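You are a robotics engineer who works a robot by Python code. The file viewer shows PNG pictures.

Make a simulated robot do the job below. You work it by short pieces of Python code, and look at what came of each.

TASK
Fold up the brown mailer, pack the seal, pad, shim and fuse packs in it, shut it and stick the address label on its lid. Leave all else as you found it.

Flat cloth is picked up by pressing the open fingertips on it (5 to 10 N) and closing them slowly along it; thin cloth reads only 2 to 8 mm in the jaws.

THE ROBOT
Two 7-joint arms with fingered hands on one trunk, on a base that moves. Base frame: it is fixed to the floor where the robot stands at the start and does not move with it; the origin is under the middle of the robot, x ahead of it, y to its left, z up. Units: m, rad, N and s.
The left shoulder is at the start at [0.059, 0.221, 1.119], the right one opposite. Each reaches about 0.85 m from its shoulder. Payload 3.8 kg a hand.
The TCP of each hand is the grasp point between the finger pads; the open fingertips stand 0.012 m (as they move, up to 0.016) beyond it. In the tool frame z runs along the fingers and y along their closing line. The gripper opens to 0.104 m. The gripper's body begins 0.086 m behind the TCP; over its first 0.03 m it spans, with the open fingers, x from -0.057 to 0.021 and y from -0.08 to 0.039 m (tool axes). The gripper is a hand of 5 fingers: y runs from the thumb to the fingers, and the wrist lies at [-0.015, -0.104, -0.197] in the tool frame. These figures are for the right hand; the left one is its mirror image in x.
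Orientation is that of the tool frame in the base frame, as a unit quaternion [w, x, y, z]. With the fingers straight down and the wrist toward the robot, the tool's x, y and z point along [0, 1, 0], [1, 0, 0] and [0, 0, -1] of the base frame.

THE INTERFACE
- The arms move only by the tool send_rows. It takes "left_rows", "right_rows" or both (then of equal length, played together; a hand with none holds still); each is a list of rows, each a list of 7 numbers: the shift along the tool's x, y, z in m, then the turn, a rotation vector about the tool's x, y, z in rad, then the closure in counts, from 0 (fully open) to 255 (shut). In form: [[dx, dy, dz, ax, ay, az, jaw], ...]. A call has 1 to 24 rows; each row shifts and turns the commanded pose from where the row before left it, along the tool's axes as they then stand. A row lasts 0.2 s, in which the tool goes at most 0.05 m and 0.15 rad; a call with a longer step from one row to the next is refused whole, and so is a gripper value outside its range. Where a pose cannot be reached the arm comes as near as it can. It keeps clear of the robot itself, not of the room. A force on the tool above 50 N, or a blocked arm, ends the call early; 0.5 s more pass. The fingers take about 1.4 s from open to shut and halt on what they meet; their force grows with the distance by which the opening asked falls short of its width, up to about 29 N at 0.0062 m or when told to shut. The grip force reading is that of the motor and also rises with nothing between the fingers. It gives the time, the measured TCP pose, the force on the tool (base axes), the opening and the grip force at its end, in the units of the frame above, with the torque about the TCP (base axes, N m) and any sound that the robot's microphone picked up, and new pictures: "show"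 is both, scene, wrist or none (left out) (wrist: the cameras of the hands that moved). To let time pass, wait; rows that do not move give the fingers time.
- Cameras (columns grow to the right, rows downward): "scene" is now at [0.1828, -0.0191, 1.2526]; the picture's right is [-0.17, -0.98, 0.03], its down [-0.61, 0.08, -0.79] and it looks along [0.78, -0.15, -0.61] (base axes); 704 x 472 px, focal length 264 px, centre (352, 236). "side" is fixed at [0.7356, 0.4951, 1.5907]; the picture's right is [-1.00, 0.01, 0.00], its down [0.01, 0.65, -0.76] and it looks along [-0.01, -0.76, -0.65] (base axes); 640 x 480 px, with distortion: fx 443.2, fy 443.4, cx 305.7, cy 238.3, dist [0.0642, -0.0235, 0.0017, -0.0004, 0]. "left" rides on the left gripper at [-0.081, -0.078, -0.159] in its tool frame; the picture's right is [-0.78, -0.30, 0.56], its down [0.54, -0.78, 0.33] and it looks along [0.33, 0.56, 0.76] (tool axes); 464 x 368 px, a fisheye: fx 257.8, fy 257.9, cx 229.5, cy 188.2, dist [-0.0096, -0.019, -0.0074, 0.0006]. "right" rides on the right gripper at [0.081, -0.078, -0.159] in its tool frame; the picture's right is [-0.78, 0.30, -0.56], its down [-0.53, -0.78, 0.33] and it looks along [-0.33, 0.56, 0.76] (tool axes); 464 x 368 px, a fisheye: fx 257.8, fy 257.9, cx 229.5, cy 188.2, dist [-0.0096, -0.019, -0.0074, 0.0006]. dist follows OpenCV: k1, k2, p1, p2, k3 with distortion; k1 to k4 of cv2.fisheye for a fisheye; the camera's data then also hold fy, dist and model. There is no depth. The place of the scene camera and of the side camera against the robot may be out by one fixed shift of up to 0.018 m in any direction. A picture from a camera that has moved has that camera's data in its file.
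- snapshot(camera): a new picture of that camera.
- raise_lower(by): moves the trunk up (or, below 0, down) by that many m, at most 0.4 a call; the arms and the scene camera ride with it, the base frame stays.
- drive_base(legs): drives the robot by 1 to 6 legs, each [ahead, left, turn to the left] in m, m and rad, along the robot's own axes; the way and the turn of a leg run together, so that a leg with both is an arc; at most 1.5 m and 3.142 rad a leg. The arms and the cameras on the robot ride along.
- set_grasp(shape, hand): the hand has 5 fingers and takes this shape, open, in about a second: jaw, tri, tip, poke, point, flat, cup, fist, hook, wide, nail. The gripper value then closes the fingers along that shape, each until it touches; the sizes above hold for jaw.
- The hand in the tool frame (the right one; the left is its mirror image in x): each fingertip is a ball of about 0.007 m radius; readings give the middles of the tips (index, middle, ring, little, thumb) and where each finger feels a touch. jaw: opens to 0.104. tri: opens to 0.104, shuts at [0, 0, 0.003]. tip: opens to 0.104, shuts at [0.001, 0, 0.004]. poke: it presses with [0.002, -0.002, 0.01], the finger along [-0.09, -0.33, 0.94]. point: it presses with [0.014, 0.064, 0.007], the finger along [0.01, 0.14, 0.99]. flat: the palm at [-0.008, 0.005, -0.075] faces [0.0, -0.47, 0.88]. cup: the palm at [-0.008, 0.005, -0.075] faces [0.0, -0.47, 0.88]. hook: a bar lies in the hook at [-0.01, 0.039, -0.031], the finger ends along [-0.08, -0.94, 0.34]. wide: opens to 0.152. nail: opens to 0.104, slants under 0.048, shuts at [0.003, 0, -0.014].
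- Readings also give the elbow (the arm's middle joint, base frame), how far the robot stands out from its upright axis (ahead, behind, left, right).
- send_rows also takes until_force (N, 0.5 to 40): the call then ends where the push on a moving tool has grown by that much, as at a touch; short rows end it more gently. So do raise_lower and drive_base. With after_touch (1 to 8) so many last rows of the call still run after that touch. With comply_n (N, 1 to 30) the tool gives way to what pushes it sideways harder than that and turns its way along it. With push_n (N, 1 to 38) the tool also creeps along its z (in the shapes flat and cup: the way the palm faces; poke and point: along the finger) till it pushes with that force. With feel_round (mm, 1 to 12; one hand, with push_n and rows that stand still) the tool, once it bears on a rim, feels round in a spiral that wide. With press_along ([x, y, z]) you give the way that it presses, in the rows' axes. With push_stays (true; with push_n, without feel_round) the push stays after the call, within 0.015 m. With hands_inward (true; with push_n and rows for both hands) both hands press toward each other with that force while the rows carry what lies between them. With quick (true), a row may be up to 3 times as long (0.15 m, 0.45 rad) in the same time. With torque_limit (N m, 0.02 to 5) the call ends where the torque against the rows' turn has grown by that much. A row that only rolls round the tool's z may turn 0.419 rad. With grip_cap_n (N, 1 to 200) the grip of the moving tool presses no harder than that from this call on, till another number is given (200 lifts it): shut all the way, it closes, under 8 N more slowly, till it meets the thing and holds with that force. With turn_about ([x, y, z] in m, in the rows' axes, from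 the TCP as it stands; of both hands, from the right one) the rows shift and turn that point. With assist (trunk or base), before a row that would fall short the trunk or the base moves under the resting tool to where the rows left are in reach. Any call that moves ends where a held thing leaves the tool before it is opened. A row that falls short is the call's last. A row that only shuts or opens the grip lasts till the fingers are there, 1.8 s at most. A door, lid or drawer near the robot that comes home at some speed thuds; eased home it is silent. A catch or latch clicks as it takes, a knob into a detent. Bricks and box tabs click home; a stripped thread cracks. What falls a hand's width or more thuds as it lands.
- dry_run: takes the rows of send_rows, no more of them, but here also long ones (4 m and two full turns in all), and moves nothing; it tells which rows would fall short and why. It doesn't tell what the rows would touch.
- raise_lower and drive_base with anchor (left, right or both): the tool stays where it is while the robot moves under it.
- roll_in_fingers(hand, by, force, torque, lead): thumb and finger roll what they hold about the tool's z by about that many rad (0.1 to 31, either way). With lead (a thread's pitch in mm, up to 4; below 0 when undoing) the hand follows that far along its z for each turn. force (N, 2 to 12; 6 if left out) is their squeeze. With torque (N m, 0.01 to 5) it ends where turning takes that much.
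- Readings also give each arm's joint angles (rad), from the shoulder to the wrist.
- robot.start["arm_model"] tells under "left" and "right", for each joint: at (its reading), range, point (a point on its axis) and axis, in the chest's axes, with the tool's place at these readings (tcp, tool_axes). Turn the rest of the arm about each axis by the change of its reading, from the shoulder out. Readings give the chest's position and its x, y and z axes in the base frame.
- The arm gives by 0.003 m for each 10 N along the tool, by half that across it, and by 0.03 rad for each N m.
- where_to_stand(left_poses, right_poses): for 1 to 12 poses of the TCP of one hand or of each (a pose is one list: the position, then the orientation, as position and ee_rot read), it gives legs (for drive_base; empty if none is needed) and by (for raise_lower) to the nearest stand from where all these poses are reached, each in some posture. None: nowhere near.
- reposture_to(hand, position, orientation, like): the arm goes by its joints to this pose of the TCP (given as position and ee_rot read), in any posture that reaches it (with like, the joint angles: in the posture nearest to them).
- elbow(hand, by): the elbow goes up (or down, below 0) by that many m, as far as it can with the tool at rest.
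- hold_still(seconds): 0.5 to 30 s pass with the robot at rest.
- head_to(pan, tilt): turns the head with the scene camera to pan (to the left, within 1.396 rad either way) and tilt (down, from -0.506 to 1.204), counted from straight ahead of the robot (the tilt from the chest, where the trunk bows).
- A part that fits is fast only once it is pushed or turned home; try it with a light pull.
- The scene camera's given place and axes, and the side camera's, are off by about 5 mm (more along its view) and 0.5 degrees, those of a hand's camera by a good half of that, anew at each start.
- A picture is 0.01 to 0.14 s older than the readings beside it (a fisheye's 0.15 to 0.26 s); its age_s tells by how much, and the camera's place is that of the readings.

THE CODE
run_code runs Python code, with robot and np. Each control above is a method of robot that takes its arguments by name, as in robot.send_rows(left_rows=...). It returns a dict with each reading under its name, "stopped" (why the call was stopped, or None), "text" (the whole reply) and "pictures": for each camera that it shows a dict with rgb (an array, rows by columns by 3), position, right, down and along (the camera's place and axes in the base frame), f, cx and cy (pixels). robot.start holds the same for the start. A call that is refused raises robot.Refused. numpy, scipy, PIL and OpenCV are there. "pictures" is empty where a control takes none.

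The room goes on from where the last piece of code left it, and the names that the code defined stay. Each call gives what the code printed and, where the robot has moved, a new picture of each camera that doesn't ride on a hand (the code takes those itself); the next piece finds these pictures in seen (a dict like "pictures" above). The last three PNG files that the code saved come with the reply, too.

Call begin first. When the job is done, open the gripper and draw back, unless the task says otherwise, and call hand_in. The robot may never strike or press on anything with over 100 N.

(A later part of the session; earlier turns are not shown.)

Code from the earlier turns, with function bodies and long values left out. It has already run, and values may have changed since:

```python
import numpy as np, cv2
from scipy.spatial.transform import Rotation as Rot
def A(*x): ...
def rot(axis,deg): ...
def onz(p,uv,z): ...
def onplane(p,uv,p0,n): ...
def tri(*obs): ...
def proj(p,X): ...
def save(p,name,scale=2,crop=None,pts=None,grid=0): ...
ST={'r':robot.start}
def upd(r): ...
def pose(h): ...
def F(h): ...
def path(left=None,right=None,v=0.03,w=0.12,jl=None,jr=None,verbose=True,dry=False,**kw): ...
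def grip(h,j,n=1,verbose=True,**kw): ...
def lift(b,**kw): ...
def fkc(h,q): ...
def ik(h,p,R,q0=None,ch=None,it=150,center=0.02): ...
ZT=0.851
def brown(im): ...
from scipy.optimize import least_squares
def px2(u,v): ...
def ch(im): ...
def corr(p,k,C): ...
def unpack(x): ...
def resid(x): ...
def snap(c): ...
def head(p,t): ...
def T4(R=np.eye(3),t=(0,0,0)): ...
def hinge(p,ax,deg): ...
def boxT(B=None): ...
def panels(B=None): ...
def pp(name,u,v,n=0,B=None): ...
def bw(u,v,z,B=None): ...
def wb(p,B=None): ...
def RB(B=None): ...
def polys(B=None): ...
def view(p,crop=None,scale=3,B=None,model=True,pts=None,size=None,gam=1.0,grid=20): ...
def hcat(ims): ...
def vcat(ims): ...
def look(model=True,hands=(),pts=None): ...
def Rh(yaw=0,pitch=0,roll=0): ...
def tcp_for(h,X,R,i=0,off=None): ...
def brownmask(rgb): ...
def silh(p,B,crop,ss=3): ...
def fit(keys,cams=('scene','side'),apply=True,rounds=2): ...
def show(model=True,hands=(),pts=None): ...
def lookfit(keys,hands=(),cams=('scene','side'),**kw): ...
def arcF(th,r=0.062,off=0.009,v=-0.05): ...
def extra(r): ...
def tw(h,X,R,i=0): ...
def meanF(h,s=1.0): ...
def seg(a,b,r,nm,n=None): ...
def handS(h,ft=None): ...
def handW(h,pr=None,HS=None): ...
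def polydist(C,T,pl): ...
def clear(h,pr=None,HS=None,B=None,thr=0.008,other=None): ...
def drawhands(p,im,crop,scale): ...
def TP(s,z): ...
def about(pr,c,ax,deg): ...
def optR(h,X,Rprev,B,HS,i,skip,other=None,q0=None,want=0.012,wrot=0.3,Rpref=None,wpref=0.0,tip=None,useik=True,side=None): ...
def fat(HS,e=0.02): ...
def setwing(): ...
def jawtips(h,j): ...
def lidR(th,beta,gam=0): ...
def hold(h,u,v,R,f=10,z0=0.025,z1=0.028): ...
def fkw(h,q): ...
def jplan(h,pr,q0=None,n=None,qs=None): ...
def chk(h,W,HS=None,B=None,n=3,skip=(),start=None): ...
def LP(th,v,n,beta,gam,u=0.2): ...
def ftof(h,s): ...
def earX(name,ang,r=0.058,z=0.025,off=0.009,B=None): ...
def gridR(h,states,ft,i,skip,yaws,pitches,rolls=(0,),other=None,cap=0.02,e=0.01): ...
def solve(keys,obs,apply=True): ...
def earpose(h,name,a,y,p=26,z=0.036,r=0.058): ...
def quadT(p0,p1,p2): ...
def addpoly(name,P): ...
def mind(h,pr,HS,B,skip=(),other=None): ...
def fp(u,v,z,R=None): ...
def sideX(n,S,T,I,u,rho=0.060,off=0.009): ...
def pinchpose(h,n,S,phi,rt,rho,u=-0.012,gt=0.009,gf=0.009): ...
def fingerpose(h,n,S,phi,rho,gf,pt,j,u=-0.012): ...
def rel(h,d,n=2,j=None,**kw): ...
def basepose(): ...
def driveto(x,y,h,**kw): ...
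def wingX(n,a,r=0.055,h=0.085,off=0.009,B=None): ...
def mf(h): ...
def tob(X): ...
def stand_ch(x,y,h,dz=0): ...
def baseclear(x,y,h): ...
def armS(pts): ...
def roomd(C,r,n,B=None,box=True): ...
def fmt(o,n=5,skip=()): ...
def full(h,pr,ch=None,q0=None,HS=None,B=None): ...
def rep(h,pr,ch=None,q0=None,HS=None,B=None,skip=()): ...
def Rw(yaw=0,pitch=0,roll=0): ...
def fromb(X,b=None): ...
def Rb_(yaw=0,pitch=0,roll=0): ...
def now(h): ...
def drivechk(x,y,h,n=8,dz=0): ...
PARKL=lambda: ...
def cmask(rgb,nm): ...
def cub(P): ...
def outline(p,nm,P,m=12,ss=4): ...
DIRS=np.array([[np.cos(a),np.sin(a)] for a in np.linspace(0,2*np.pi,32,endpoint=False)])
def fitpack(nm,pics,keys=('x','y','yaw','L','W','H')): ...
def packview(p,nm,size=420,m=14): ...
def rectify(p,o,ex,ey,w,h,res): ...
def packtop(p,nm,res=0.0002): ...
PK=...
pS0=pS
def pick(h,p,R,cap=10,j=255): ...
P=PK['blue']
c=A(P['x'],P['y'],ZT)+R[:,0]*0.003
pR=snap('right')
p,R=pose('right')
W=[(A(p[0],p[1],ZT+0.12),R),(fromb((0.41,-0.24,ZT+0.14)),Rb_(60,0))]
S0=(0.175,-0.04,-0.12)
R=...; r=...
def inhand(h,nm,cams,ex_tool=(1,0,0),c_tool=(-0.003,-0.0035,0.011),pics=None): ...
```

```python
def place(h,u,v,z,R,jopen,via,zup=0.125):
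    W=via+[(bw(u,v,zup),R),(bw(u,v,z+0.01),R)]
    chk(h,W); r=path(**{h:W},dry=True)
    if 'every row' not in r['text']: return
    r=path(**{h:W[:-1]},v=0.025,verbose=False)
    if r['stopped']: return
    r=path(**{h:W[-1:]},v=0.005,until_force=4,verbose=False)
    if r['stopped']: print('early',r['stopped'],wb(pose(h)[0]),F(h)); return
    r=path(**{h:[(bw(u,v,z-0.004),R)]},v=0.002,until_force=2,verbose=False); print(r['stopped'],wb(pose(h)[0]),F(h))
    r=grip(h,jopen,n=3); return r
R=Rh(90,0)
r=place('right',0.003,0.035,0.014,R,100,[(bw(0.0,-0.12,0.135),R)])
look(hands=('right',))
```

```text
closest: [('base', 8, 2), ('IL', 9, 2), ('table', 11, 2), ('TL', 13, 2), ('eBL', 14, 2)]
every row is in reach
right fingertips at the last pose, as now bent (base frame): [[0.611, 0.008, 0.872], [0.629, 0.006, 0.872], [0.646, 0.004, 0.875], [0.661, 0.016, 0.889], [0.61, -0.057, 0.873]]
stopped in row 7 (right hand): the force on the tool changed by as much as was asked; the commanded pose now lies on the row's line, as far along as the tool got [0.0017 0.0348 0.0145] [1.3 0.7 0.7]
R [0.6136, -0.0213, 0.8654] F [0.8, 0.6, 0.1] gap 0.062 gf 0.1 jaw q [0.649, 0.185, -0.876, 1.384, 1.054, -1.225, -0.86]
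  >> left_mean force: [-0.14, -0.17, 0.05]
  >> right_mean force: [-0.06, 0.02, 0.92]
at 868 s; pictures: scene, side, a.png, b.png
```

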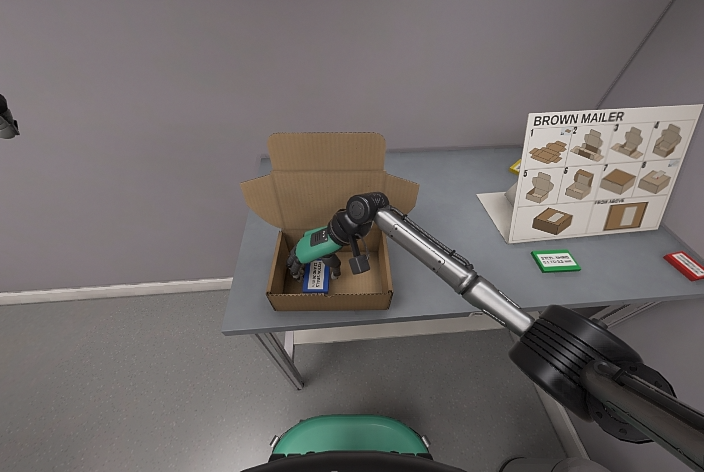

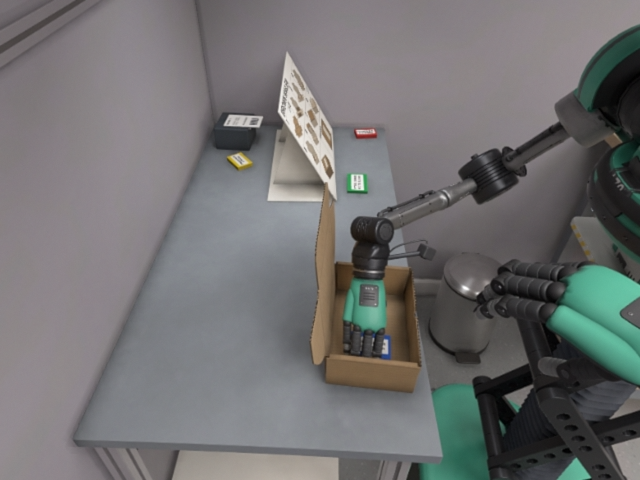

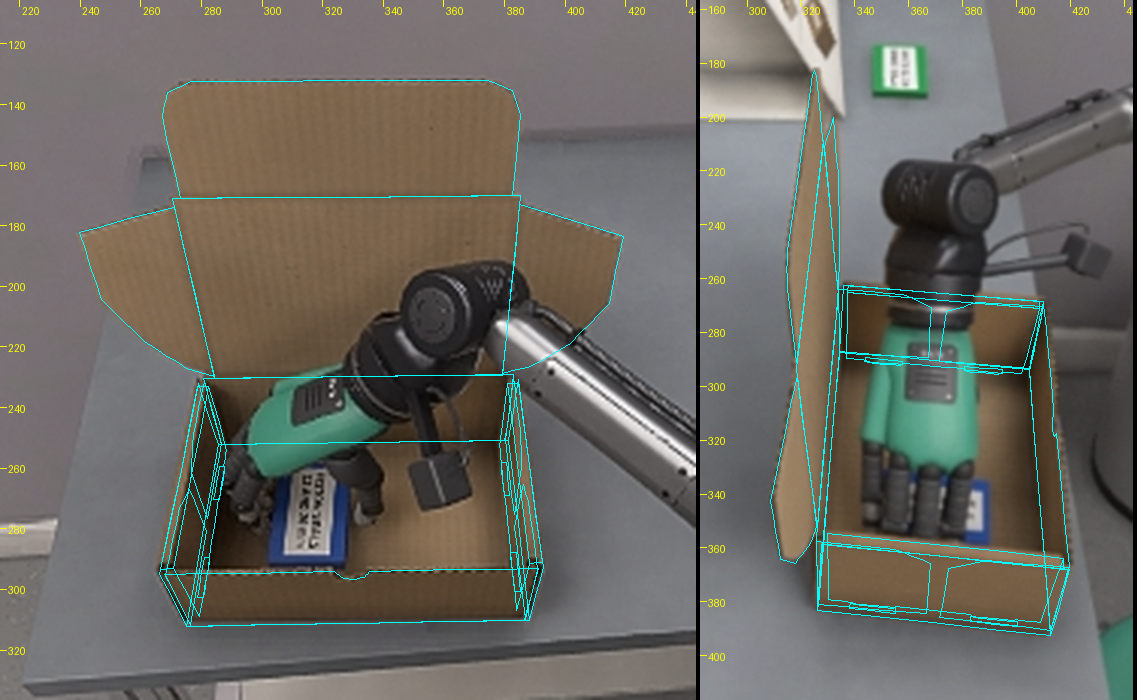

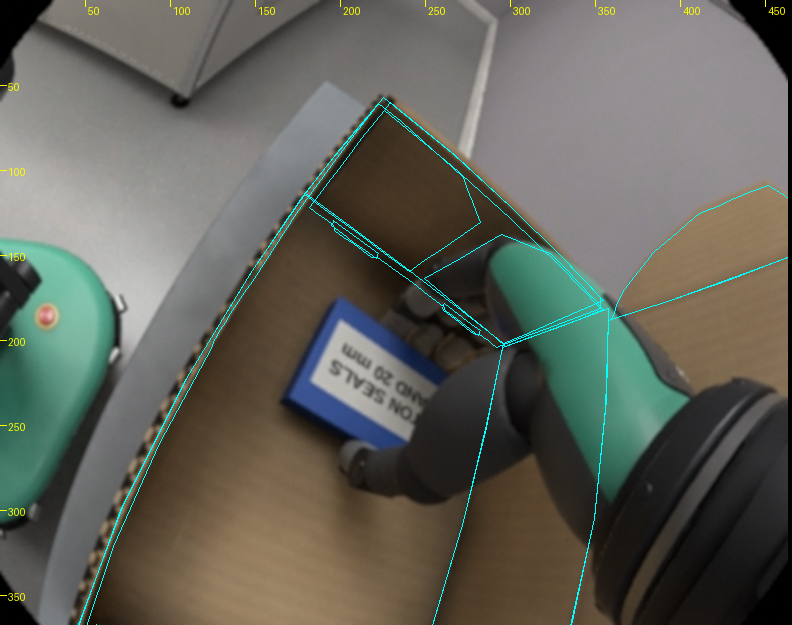

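```python
p,R=pose('right')
W=[(p+A(0,0,0.115),R),(bw(-0.02,-0.12,0.14),R),(fromb((0.36,-0.22,ZT+0.20)),Rb_(60,10))]
r=path(right=W,dry=True)
if 'every row' in r['text']: path(right=W[:1],v=0.015); path(right=W[1:],v=0.03)
pS=snap('side'); pA=snap('scene')
PK['blue'].update(x=bw(0.005,0.031,0)[0],y=bw(0.005,0.031,0)[1],z=0.003,yaw=-7); fitpack('blue',[pA],('x','y','yaw')); print(wb((PK['blue']['x'],PK['blue']['y'],ZT)))
print('bench leg',onz(pS,(582,418),0), 'bench top', onplane(pS0,(612,140),(-0.21,-0.716,0),(0,1,0)))
save(pS,'a.png',1.8,grid=50)
ftg=jawtips('left',20); HSg=handS('left',ftg)
for S in ((0.29,-0.265,-1.57),(0.28,-0.275,-1.25),(0.27,-0.285,-0.95)):
    print(S,baseclear(*S)); ch_=stand_ch(*S)
    for yaw,rl in ((-60,0),(-70,0)):
        print(yaw,end=' '); rep('left',(A(0.9367,-0.7128,ZT+0.012),Rw(yaw,0,rl)),ch_,q0=[0.9,0.9,-0.3,1.2,1,-1,-0.5],HS=HSg,skip=('table',))
```

```text
every row is in reach
right fingertips at the last pose, as now bent (base frame): [[0.526, -0.271, 1.054], [0.54, -0.281, 1.054], [0.553, -0.291, 1.058], [0.566, -0.3, 1.07], [0.485, -0.335, 1.042]]
R [ 0.6172 -0.0201  0.9794] err [ 0.0036  0.0012 -0.001 ] ang 0.1 F [0.2, 0.2, 0.1] gap 0.0633 gf 0.1
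R [ 0.5053 -0.3049  1.0538] err [-0.      0.0006  0.0028] ang 0.4 F [1.0, -0.3, -0.1] gap 0.0633 gf 0.0
blue {'x': 0.6189, 'y': -0.0201, 'yaw': -8.3109, 'L': 0.0801, 'W': 0.055, 'H': 0.012, 'z': 0.003} rms [0.56]
[0.0069 0.0371 0.    ]
bench leg [-0.28   -0.3244  0.    ] bench top [-0.1851 -0.716   0.9194]
(0.29, -0.265, -1.57) {'bin': 0.102, 'pedal': 0.044, 'legL': 0.153, 'shelf': 0.07, 'rack': 0.316, 'table': 0.044}
-60 e 0.000 a 0.0 m 1.12 q [ 0.08  1.05 -0.04  1.16  0.92 -0.75  0.26] elb [ 0.77 -0.32  1.13] 
    hand: disp/idx1 20, card/cam 37, wallB/lit2 56, cardfoot/thumb3 62, cardleg/cam 72 
    arm: card/fore 15, WR/elbow 68, cardleg/fore 89, TUCK/elbow 90, LID/elbow 98, wallB
-70 e 0.000 a 0.0 m 1.05 q [ 0.11  1.05 -0.04  1.09  1.13 -0.73 -0.08] elb [ 0.77 -0.33  1.14] 
    hand: disp/idx2 17, card/cam 43, cardleg/cam 61, wallB/lit2 61, cardfoot/thumb3 70 
    arm: card/fore 21, WR/elbow 71, TUCK/elbow 93, LID/elbow 101, cardleg/fore 102, wal
(0.28, -0.275, -1.25) {'bin': 0.06, 'pedal': 0.0, 'legL': 0.229, 'shelf': 0.052, 'rack': 0.309, 'table': 0.024}
-60 e 0.000 a 0.0 m 0.70 q [ 0.79  0.63 -0.39  0.73  0.75 -0.8  -0.04] elb [ 0.71 -0.35  1.12] 
    hand: disp/idx1 20, card/cam 37, wallB/lit2 56, cardfoot/thumb3 62, cardleg/cam 72 
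    arm: card/fore -9, WR/elbow 57, cardleg/fore 74, TUCK/elbow 104, LID/elbow 106, wal
-70 e 0.000 a 0.0 m 0.58 q [ 0.85  0.62 -0.38  0.62  0.94 -0.8  -0.38] elb [ 0.71 -0.36  1.13] 
    hand: disp/idx2 17, card/cam 43, cardleg/cam 61, wallB/lit2 61, cardfoot/thumb3 70 
    arm: card/fore -6, WR/elbow 71, cardleg/fore 87, TUCK/elbow 114, LID/elbow 118, wal
(0.27, -0.285, -0.95) {'bin': 0.044, 'pedal': -0.004, 'legL': 0.259, 'shelf': 0.052, 'rack': 0.325, 'table': 0.022}
-60 e 0.040 a 1.1 m 0.38 q [ 1.2   0.36 -1.46  0.42  1.48 -0.55 -0.06] elb [ 0.68 -0.34  1.17] 
    hand: disp/idx1 20, card/cam 37, wallB/lit2 56, cardfoot/thumb3 62, cardleg/cam 72 
    arm: card/fore -21, cardleg/fore 63, WR/elbow 81, TUCK/elbow 101, LID/elbow 115
-70 e 0.060 a 1.5 m 0.32 q [ 1.13  0.31 -1.09  0.35  1.38 -0.67 -0.44] elb [ 0.67 -0.35  1.16] 
    hand: disp/idx2 17, card/cam 43, cardleg/cam 61, wallB/lit2 61, cardfoot/thumb3 70 
    arm: card/fore -19, cardleg/fore 62, WR/elbow 77, TUCK/elbow 105, LID/elbow 116
at 873 s; pictures: scene, side, a.png
```

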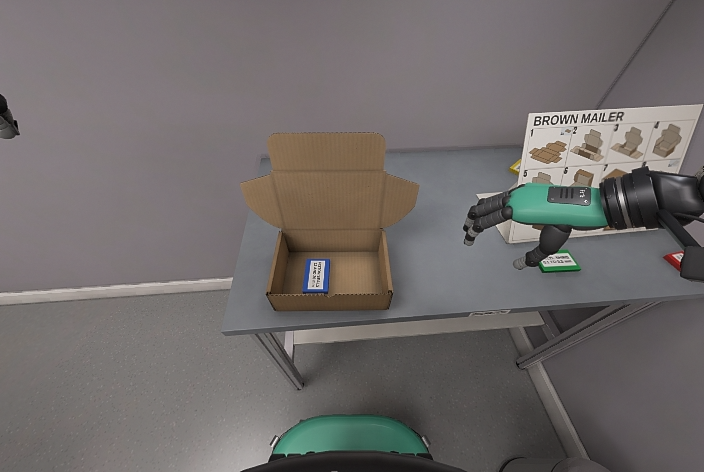

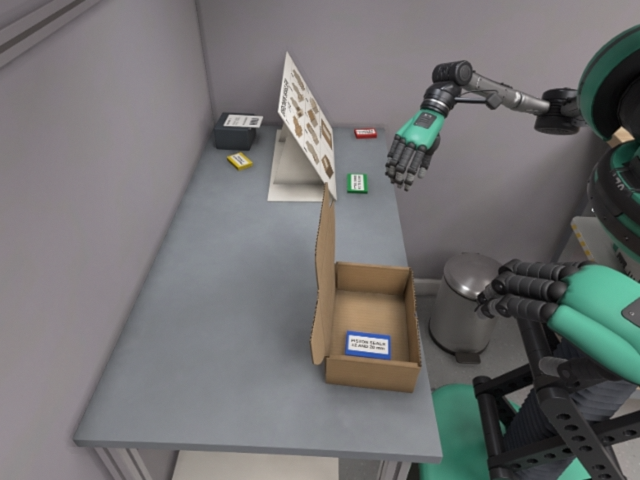

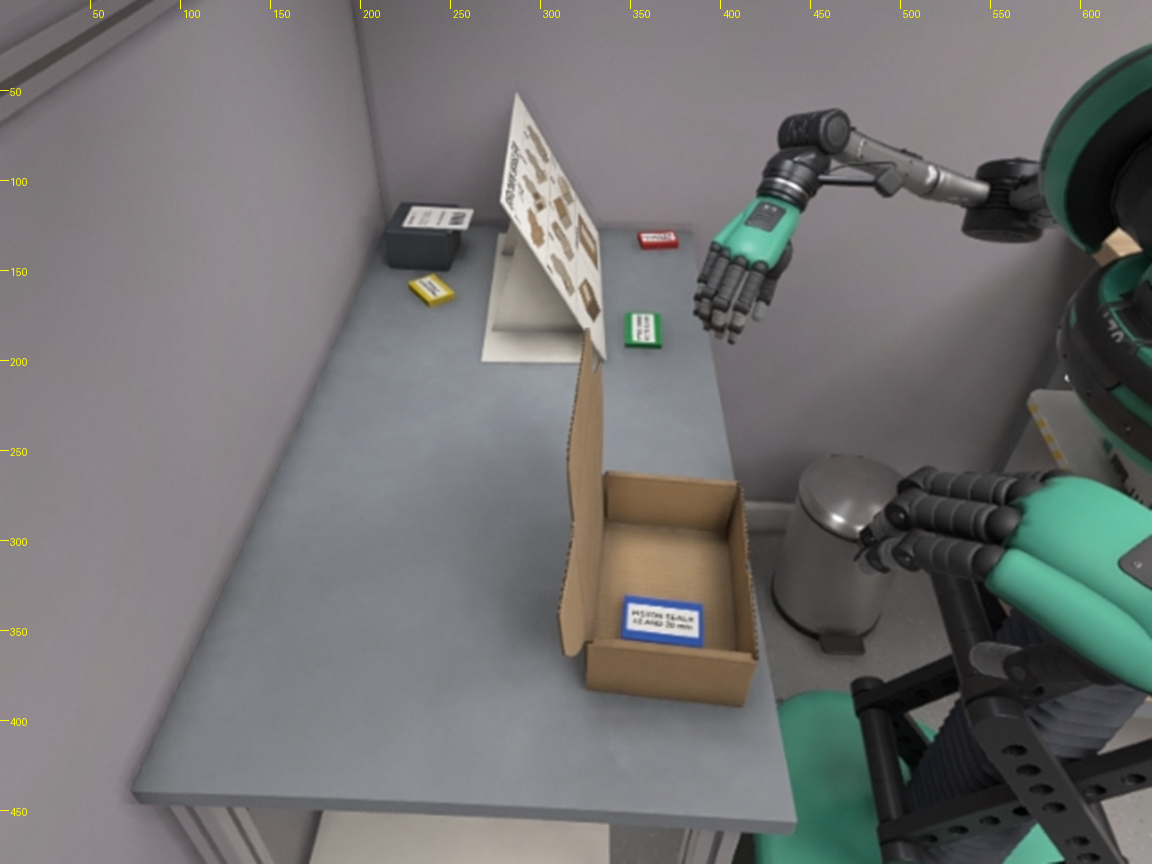

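```python
lift(0.095)
r=upd(robot.elbow(hand='left',by=0.10)); extra(r); now('left'); now('right')
S2=(0.285,-0.245,-1.57)
print(drivechk(*S2,n=16))
```

```text
chest [0.1496, -0.0304, 1.3764] [-0.446, 0.01]
left elb [0.1784, 0.4578, 1.2845] q [-0.76  1.04  1.3   2.2   2.23 -1.21 -0.64] 
    hand:  
    arm: 
right elb [0.1321, -0.4973, 1.2079] q [-0.13  0.95  0.2   2.25  1.52 -1.28 -0.56] 
    hand:  
    arm: 
drive: arms TUCK/l.elbow 57, LID/l.elbow 127, WL/l.elbow 133, WR/l.elbow 148 | base {'bin': 0.121, 'pedal': 0.063, 'legL': 0.045, 'shelf': 0.039, 'rack': 0.326, 'table': 0.017}
0.017
at 877 s; pictures: scene, side
```

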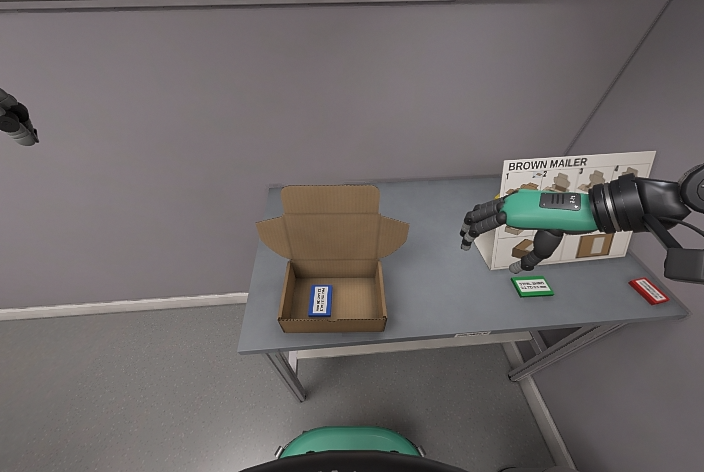

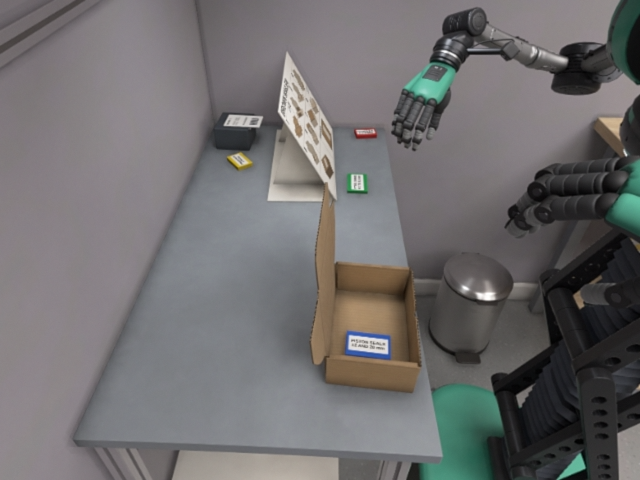

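```python
Sa=(0.225,-0.21,-1.57)
if drivechk(*Sa,n=16)>0.03:
    driveto(*Sa)
    pA=head(0.6,0.75); pL=snap('left'); pS=snap('side')
    save(pA,'a.png',2.0,grid=50); save(pL,'b.png',3,grid=50)
    now('left'); now('right')
```

```text
drive: arms TUCK/l.elbow 55, LID/l.elbow 126, WL/l.elbow 135, WR/l.elbow 136 | base {'bin': 0.148, 'pedal': 0.095, 'legL': 0.06, 'shelf': 0.085, 'rack': 0.313, 'table': 0.064}
leg [ 0.1742 -0.0847] -1.4340000000000002
base [0.2193, -0.2068, -1.592] [0.424, 0.354, 0.546, 0.54]
left elb [0.7114, -0.1458, 1.2822] q [-0.76  1.04  1.3   2.2   2.23 -1.21 -0.64] 
    hand:  
    arm: TUCK/elbow 55, LID/elbow 127, WR/elbow 135
right elb [-0.2401, -0.2162, 1.2067] q [-0.13  0.95  0.21  2.24  1.52 -1.28 -0.56] 
    hand:  
    arm:
at 882 s; pictures: scene, side, a.png, b.png
```

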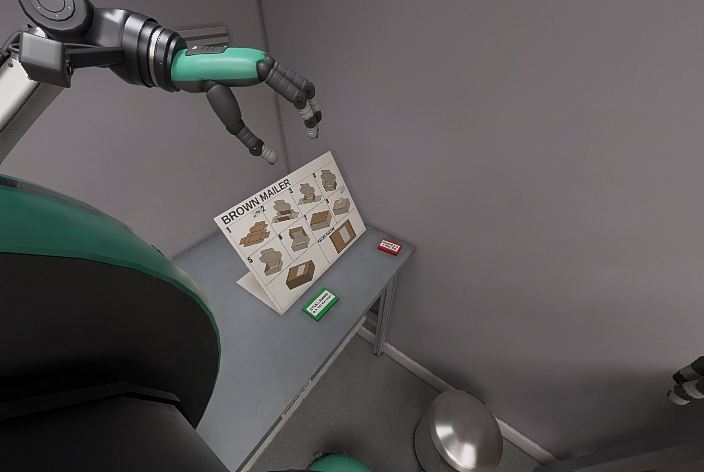

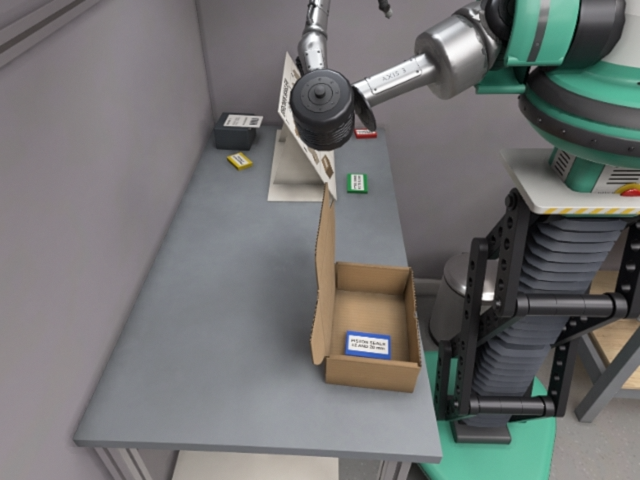

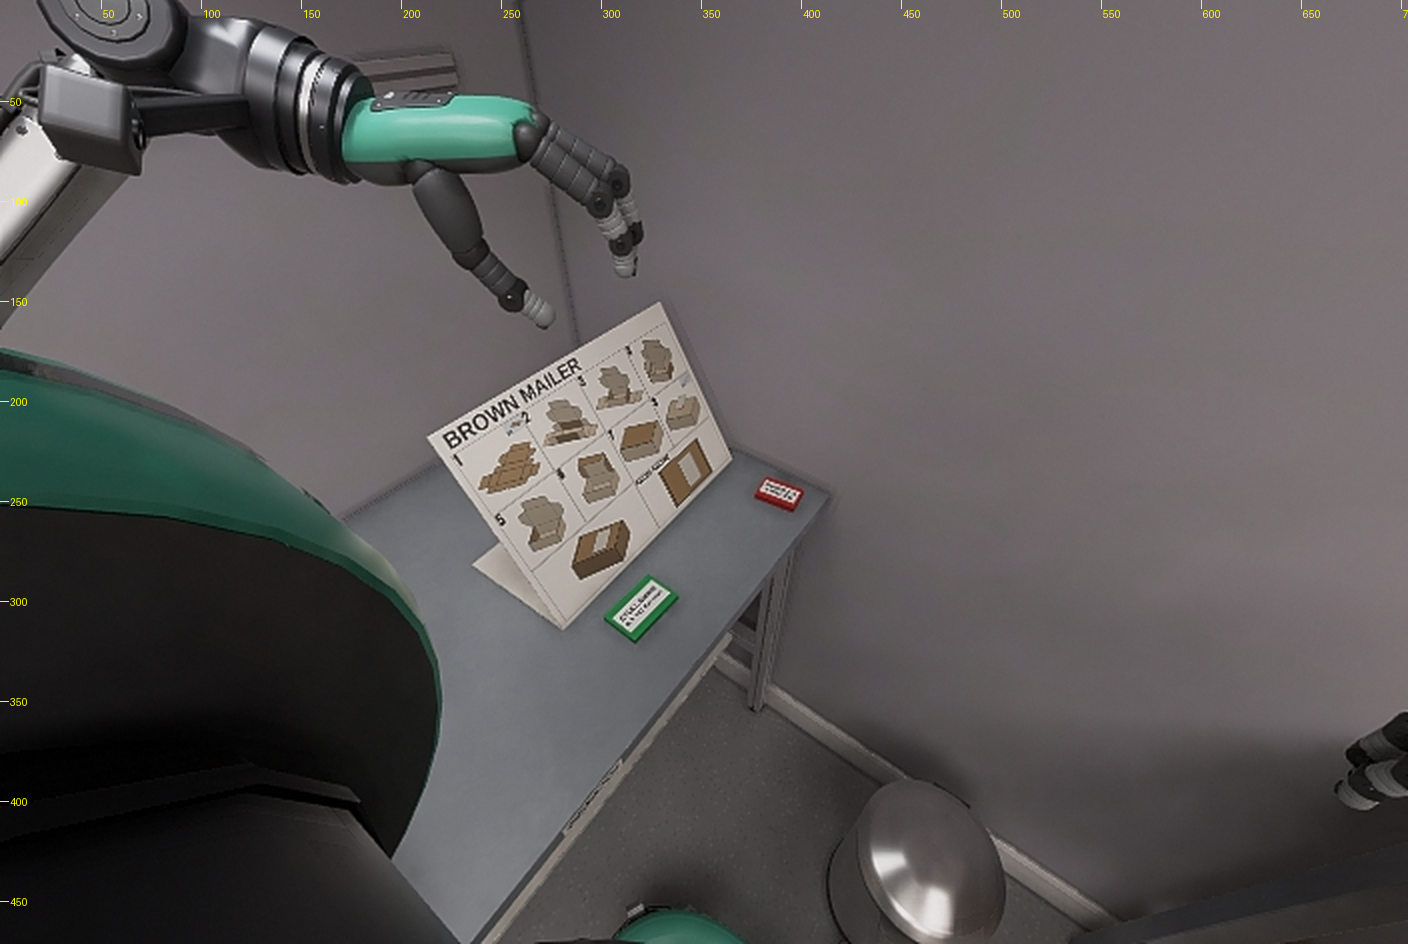

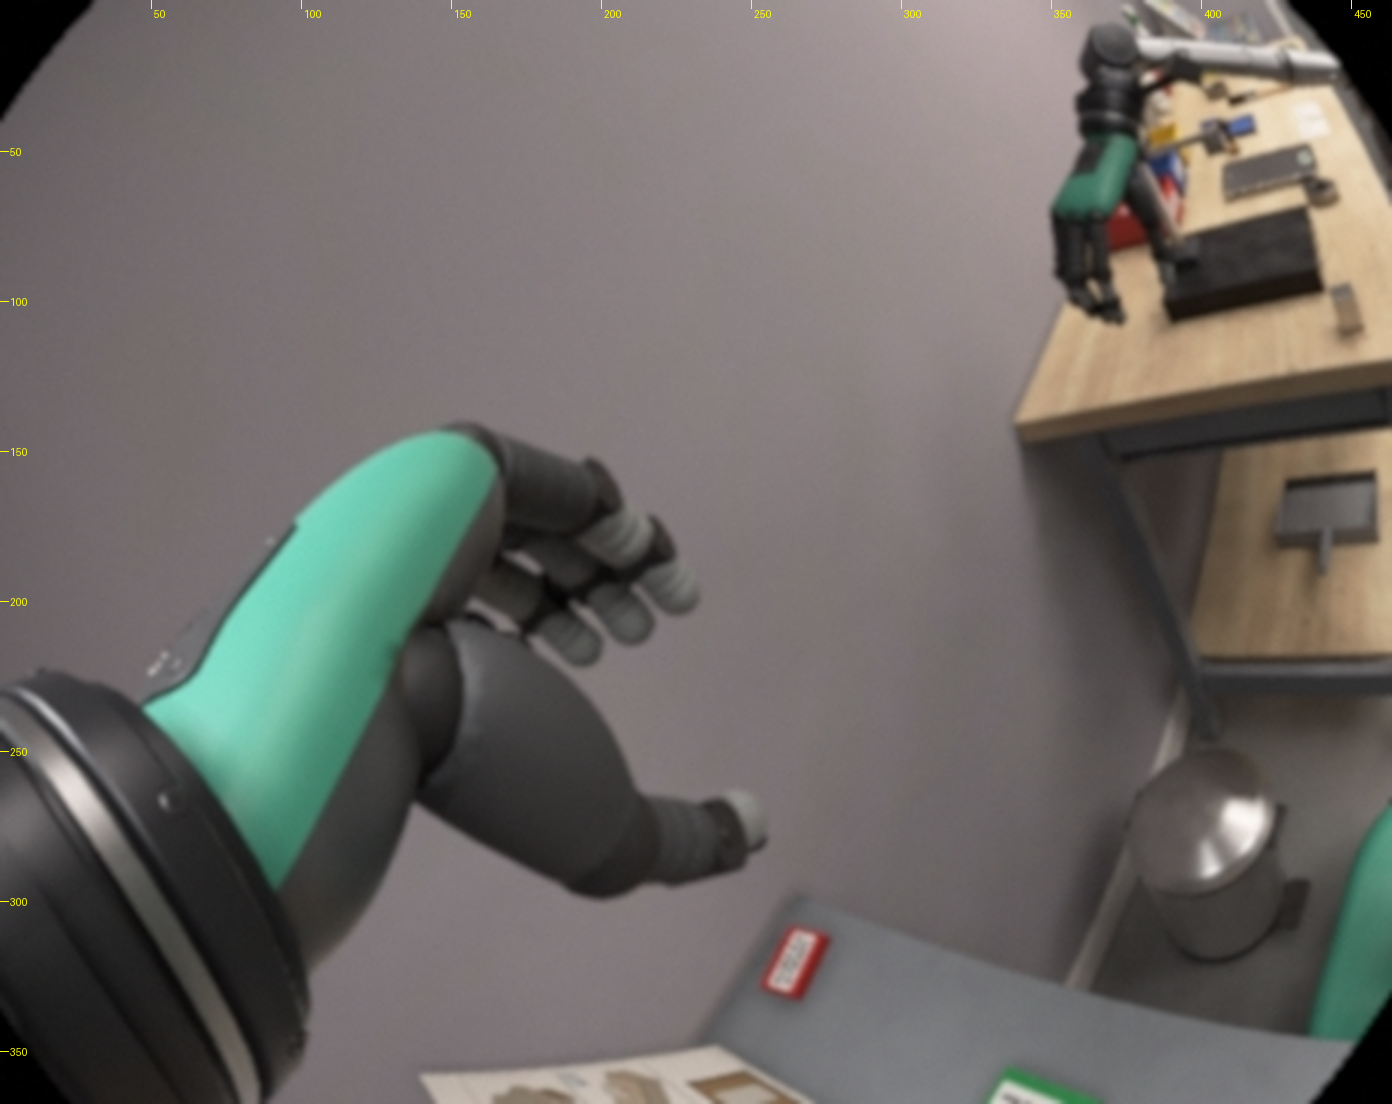

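```python
S2=(0.305,-0.265,-1.57)
if drivechk(*S2,n=6)>0.022: driveto(*S2)
W=[(A(0.75,-0.62,1.31),Rw(-115,20)),(A(0.90,-0.62,1.24),Rw(-95,10))]
q=None
for w in W: q=rep('left',w,q0=q)
r=path(left=W,dry=True)
if 'every row' in r['text']:
    path(left=W,v=0.025); now('left')
    pL=snap('left'); pS=snap('side'); save(pL,'b.png',3,grid=50); pL1=pL
```

```text
drive: arms TUCK/l.elbow 55, LID/l.elbow 127, WR/l.elbow 135 | base {'bin': 0.105, 'pedal': 0.046, 'legL': 0.14, 'shelf': 0.055, 'rack': 0.313, 'table': 0.029}
leg [0.0574 0.0862] 0.020000000000000018
base [0.3096, -0.2623, -1.57] [0.424, 0.381, 0.545, 0.541]
e 0.000 a 0.0 m 0.46 q [-0.34  0.96  1.07  2.05  1.67 -1.44 -0.37] elb [ 0.78 -0.24  1.24] 
    hand:  
    arm: TUCK/elbow 67, LID/elbow 116, WR/elbow 121
e 0.000 a 0.0 m 0.58 q [-0.36  0.99  1.04  1.72  1.39 -1.43 -0.43] elb [ 0.79 -0.24  1.24] 
    hand: wallB/wrist 97, card/thumb3 144 
    arm: TUCK/elbow 75, wallB/fore 122, LID/elbow 124, WR/elbow 130
every row is in reach
left fingertips at the last pose, as now bent (base frame): [[0.892, -0.651, 1.24], [0.909, -0.652, 1.24], [0.926, -0.654, 1.244], [0.941, -0.655, 1.256], [0.903, -0.586, 1.23]]
L [ 0.8982 -0.6194  1.2382] err [-0.0018  0.0006 -0.0018] ang 0.3 F [-0.3, 0.4, 0.1] gap 0.0505 gf 0.0
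left elb [0.799, -0.2067, 1.2909] q [-0.79  1.09  1.23  1.72  1.6  -1.23 -0.41] 
    hand: wallB/wrist 98, card/thumb3 142 
    arm: TUCK/elbow 104, wallB/fore 122
at 887 s; pictures: scene, side, b.png
```

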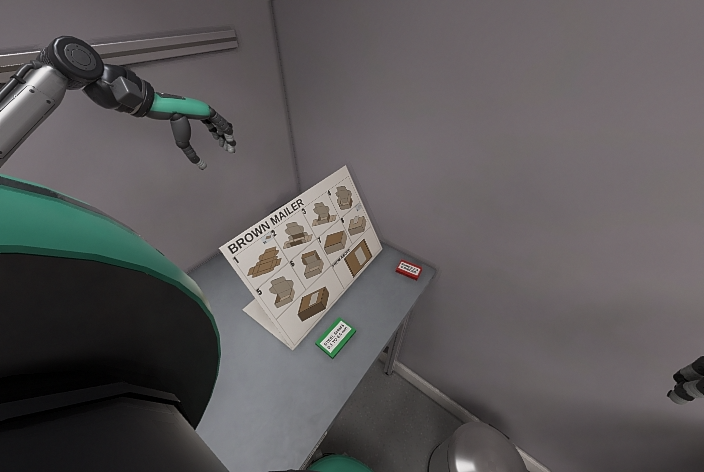

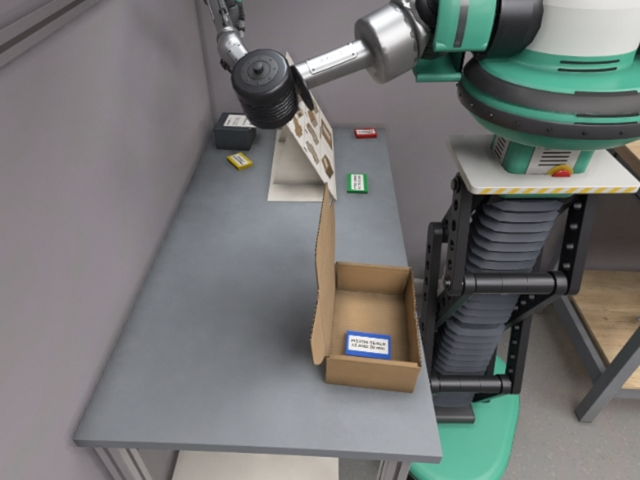

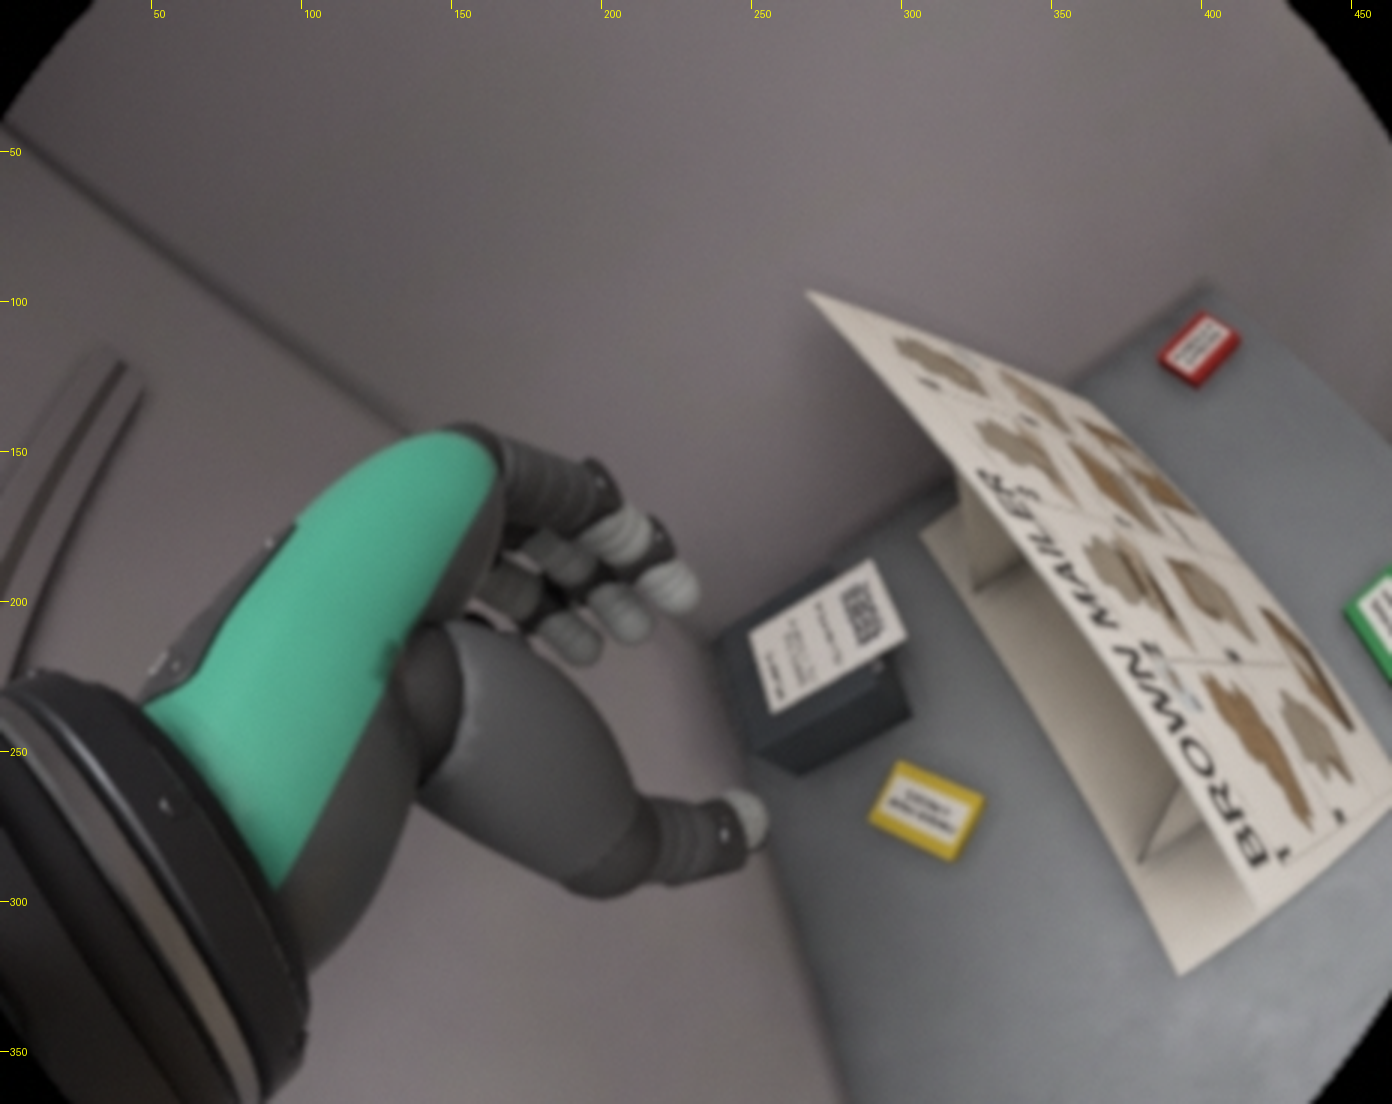

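```python
l3=lambda u,v:(u/3-.5,v/3-.5); s5=lambda u,v:(200+u/5-.5,40+v/5-.5)
def t2(nm,a,b):
    X,e=tri((pL1,l3(*a)),(pS0,s5(*b))); print(nm,X.round(4),e[0]); return X
LB=np.array([t2('lab',a,b) for a,b in (((871,560),(316,381)),((907,637),(298,437)),((773,712),(119,431)),((749,634),(143,374)))])
print(np.linalg.norm(LB-np.roll(LB,1,0),axis=1))
t2('disp bot',(912,716),(247,551)); t2('disp bot',(800,775),(83,546))
t2('disp top',(753,738),(72,440)); t2('disp top',(717,632),(115,364)); t2('disp top',(833,566),(275,370))
t2('card far',(805,290),(436,57)); t2('card near',(1258,910),(389,360))
t2('foot near',(1179,974),(338,804)); t2('foot far',(919,536),(385,449)); t2('gusset near',(1140,864),(366,719)); t2('gusset far',(976,592),(396,509))
print('wall line',[onz(pL1,l3(*a),ZT).round(3).tolist() for a in ((712,640),(790,910),(845,1100),(1070,385),(1208,285))])
print('wall line side',[onz(pS0,a,ZT).round(3).tolist() for a in ((76,437),(140,290),(190,180))])
fitpack('yellow',[pL1,pS0])
save(hcat([packtop(pL1,'yellow'),packview(pL1,'yellow'),packview(pS0,'yellow')]),'a.png',1)
save(pL1,'b.png',8,crop=(225,170,345,300),grid=10)
```

```text
lab [ 0.8687 -0.8703  0.9315] 0.0004
lab [ 0.8761 -0.7972  0.9292] 0.0
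lab [ 0.9911 -0.8145  0.9241] 0.0001
lab [ 0.9834 -0.8877  0.9274] 0.001
[0.1161 0.0735 0.1165 0.0736]
disp bot [ 0.9129 -0.7821  0.8569] 0.0
disp bot [ 1.0198 -0.7975  0.851 ] 0.0016
disp top [ 1.0183 -0.8087  0.9198] 0.0025
disp top [ 1.0078 -0.9132  0.9231] 0.0012
disp top [ 0.8968 -0.8899  0.9297] 0.0008
card far [ 0.7868 -0.9223  1.1175] 0.0
card near [ 0.7985 -0.506   1.1175] 0.0012
foot near [ 0.8379 -0.5064  0.8565] 0.0007
foot far [ 0.8294 -0.9198  0.8577] 0.0002
gusset near [ 0.8262 -0.587   0.8585] 0.0006
gusset far [ 0.8186 -0.841   0.8548] 0.0002
wall line [[1.047, -0.974, 0.851], [1.069, -0.698, 0.851], [1.082, -0.538, 0.851], [0.634, -0.954, 0.851], [0.454, -0.94, 0.851]]
wall line side [[1.113, 0.141, 0.851], [1.1, -0.18, 0.851], [1.072, -0.616, 0.851]]
yellow {'x': 0.9363, 'y': -0.7088, 'yaw': 123.815, 'L': 0.0708, 'W': 0.0489, 'H': 0.0152} rms [0.41 0.53]
at 887 s; pictures: a.png, b.png
```

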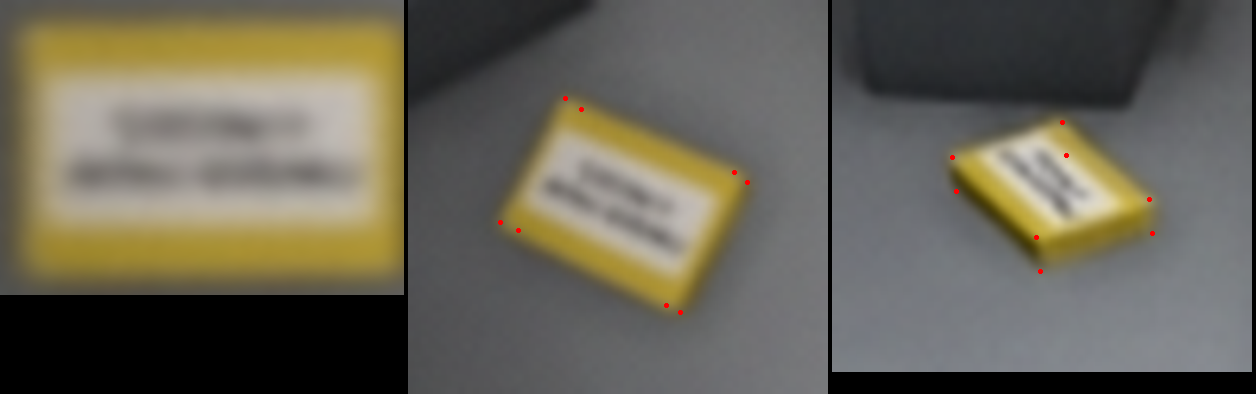

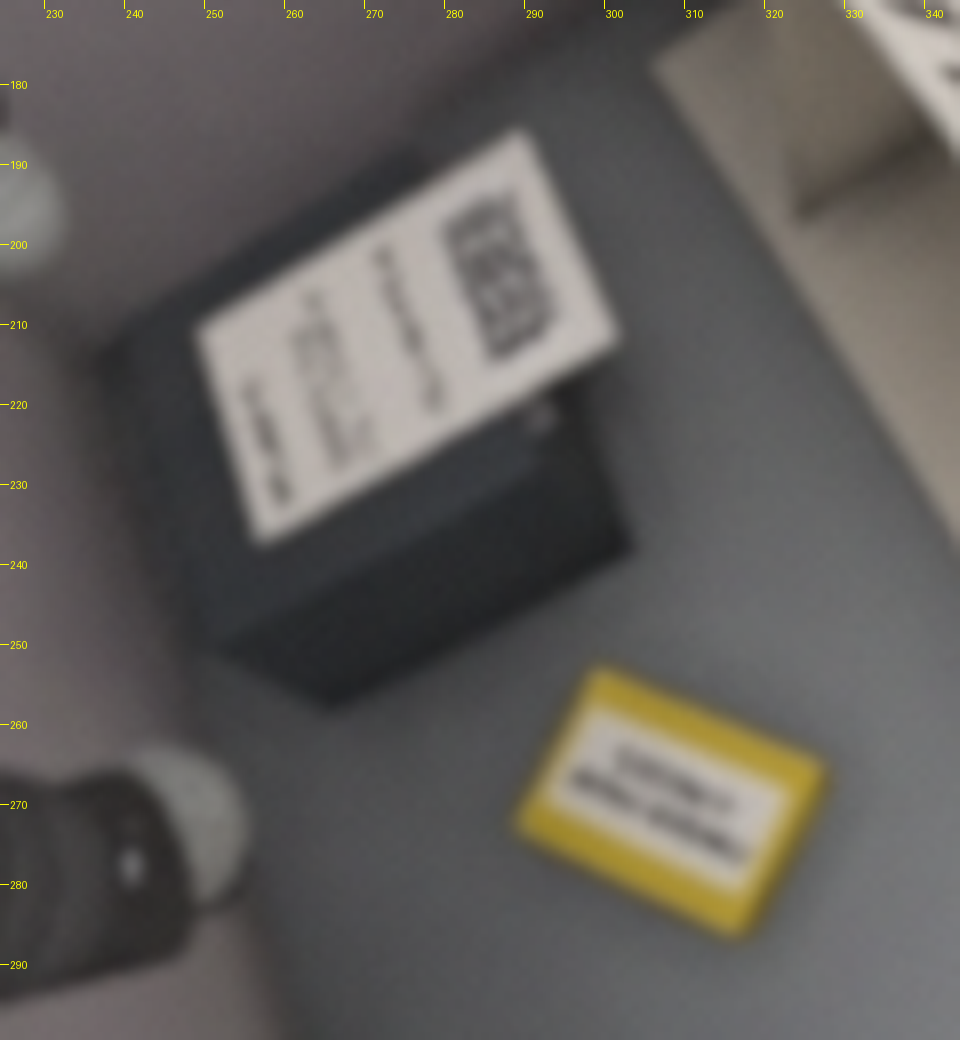

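```python
WB0=1.053; WR0=-0.945
BLK={'disp':(A(0.9585,-0.845,ZT+0.038),rot([0,0,1],-8.5),A(0.055,0.057,0.038))}
addpoly('card',[(0.6475,-0.508,0.853),(0.636,-0.924,0.853),(0.787,-0.9223,1.1175),(0.7985,-0.506,1.1175)])
addpoly('cardleg',[(0.66,-0.585,0.853),(0.827,-0.587,0.853),(0.77,-0.586,1.07)])
addpoly('cardleg2',[(0.655,-0.84,0.853),(0.82,-0.841,0.853),(0.765,-0.84,1.07)])
addpoly('cardfoot',[(0.6475,-0.508,0.856),(0.839,-0.506,0.856),(0.830,-0.922,0.856),(0.636,-0.924,0.856)])
addpoly('label',LB)
def swivels(h,pr,ch=None,q0=None,n=9,step=0.025):
    """walk the null space both ways from the ik solution"""
    q,e,a,m,pts=ik(h,pr[0],pr[1],q0=q0,ch=ch,center=0.0); out=[(q,e,a,m,pts)]
    for s in (1,-1):
        qq=q.copy(); prev=None
        for k in range(n):
            t,Rt,P,ax=fkc(h,qq); J=np.vstack([np.cross(ax,t-P).T,ax.T]); nv=np.linalg.svd(J)[2][-1]
            if prev is None:
                de=fkc(h,qq+1e-3*nv)[2][3]-P[3]; nv=nv*np.sign(de[2])*s
            elif nv@prev<0: nv=-nv
            prev=nv; de=np.linalg.norm(fkc(h,qq+1e-3*nv)[2][3]-P[3])/1e-3
            o=ik(h,pr[0],pr[1],q0=qq+nv*min(0.4,step/max(de,1e-3)),ch=ch,center=0.0,it=30); qq=o[0]
            if o[1]>0.002 or o[3]<0.05: break
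            out.append(o) if s==1 else out.insert(0,o)
    return out
b=basepose(); P=PK['yellow']
for dz in (0,-0.08,-0.16):
  ch_=stand_ch(*b,dz)
  for yaw,rl in ((-56,0),(-56,-10),(-66,-10)):
    pr=(A(P['x'],P['y'],ZT+0.012),Rw(yaw,0,rl)); oh=roomd(*handW('left',pr,HSg))
    S=swivels('left',pr,ch_)
    print(dz,yaw,rl,'e%.3f'%S[0][1],fmt(oh,3,('table',)),'\n     ',[(round(s[4][3][2],2),min((int(v[0]*1000),k) for k,v in roomd(*armS(s[4])).items())) for s in S[::2]])
```

```text
0 -56 0 e0.000 disp/idx1 14, card/cam 34, label/idx1 39, wallB/lit2 48, cardfoot/thumb3 60, c 
      [(np.float64(1.18), (-26, 'card')), (np.float64(1.15), (-34, 'card')), (np.float64(1.14), (-28, 'card')), (np.float64(1.15), (-19, 'card')), (np.float64(1.18), (-8, 'card')), (np.float64(1.22), (3, 'card')), (np.float64(1.26), (14, 'card')), (np.float64(1.29), (20, 'card')), (np.float64(1.3), (20, 'card'))]
0 -56 -10 e0.000 disp/idx2 16, wallB/lit1 41, label/idx1 43, card/cam 50, cardfoot/thumb3 60, c 
      [(np.float64(1.21), (-28, 'card')), (np.float64(1.17), (-26, 'card')), (np.float64(1.15), (-32, 'card')), (np.float64(1.16), (-10, 'card')), (np.float64(1.19), (6, 'card')), (np.float64(1.22), (19, 'card')), (np.float64(1.25), (26, 'card')), (np.float64(1.27), (29, 'card'))]
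0 -66 -10 e0.000 disp/idx2 10, label/idx1 37, wallB/lit1 44, card/cam 57, cardfoot/thumb3 68, c 
      [(np.float64(1.23), (-7, 'card')), (np.float64(1.2), (-24, 'card')), (np.float64(1.18), (-24, 'card')), (np.float64(1.18), (-9, 'card')), (np.float64(1.19), (7, 'card')), (np.float64(1.22), (19, 'card')), (np.float64(1.24), (26, 'card'))]
-0.08 -56 0 e0.019 disp/idx1 14, card/cam 34, label/idx1 39, wallB/lit2 48, cardfoot/thumb3 60, c 
      [(np.float64(1.33), (26, 'card'))]
-0.08 -56 -10 e0.000 disp/idx2 16, wallB/lit1 41, label/idx1 43, card/cam 50, cardfoot/thumb3 60, c 
      [(np.float64(1.06), (-21, 'card')), (np.float64(1.06), (0, 'card')), (np.float64(1.08), (19, 'card')), (np.float64(1.11), (30, 'card')), (np.float64(1.15), (35, 'card')), (np.float64(1.19), (37, 'card')), (np.float64(1.22), (39, 'card')), (np.float64(1.25), (39, 'card')), (np.float64(1.27), (40, 'card'))]
-0.08 -66 -10 e0.000 disp/idx2 10, label/idx1 37, wallB/lit1 44, card/cam 57, cardfoot/thumb3 68, c 
      [(np.float64(1.08), (-30, 'card')), (np.float64(1.07), (-2, 'card')), (np.float64(1.08), (19, 'card')), (np.float64(1.11), (33, 'card')), (np.float64(1.15), (40, 'card')), (np.float64(1.19), (45, 'card')), (np.float64(1.22), (47, 'card')), (np.float64(1.24), (48, 'card')), (np.float64(1.26), (48, 'card'))]
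-0.16 -56 0 e0.000 disp/idx1 14, card/cam 34, label/idx1 39, wallB/lit2 48, cardfoot/thumb3 60, c 
      [(np.float64(1.23), (24, 'card')), (np.float64(1.27), (24, 'card')), (np.float64(1.3), (21, 'card')), (np.float64(1.3), (17, 'card')), (np.float64(1.31), (17, 'card'))]
-0.16 -56 -10 e0.000 disp/idx2 16, wallB/lit1 41, label/idx1 43, card/cam 50, cardfoot/thumb3 60, c 
      [(np.float64(1.23), (43, 'card')), (np.float64(1.26), (39, 'card')), (np.float64(1.28), (37, 'card'))]
-0.16 -66 -10 e0.000 disp/idx2 10, label/idx1 37, wallB/lit1 44, card/cam 57, cardfoot/thumb3 68, c 
      [(np.float64(1.23), (53, 'card')), (np.float64(1.25), (49, 'card'))]
at 887 s; pictures: none, as the robot has not moved
```

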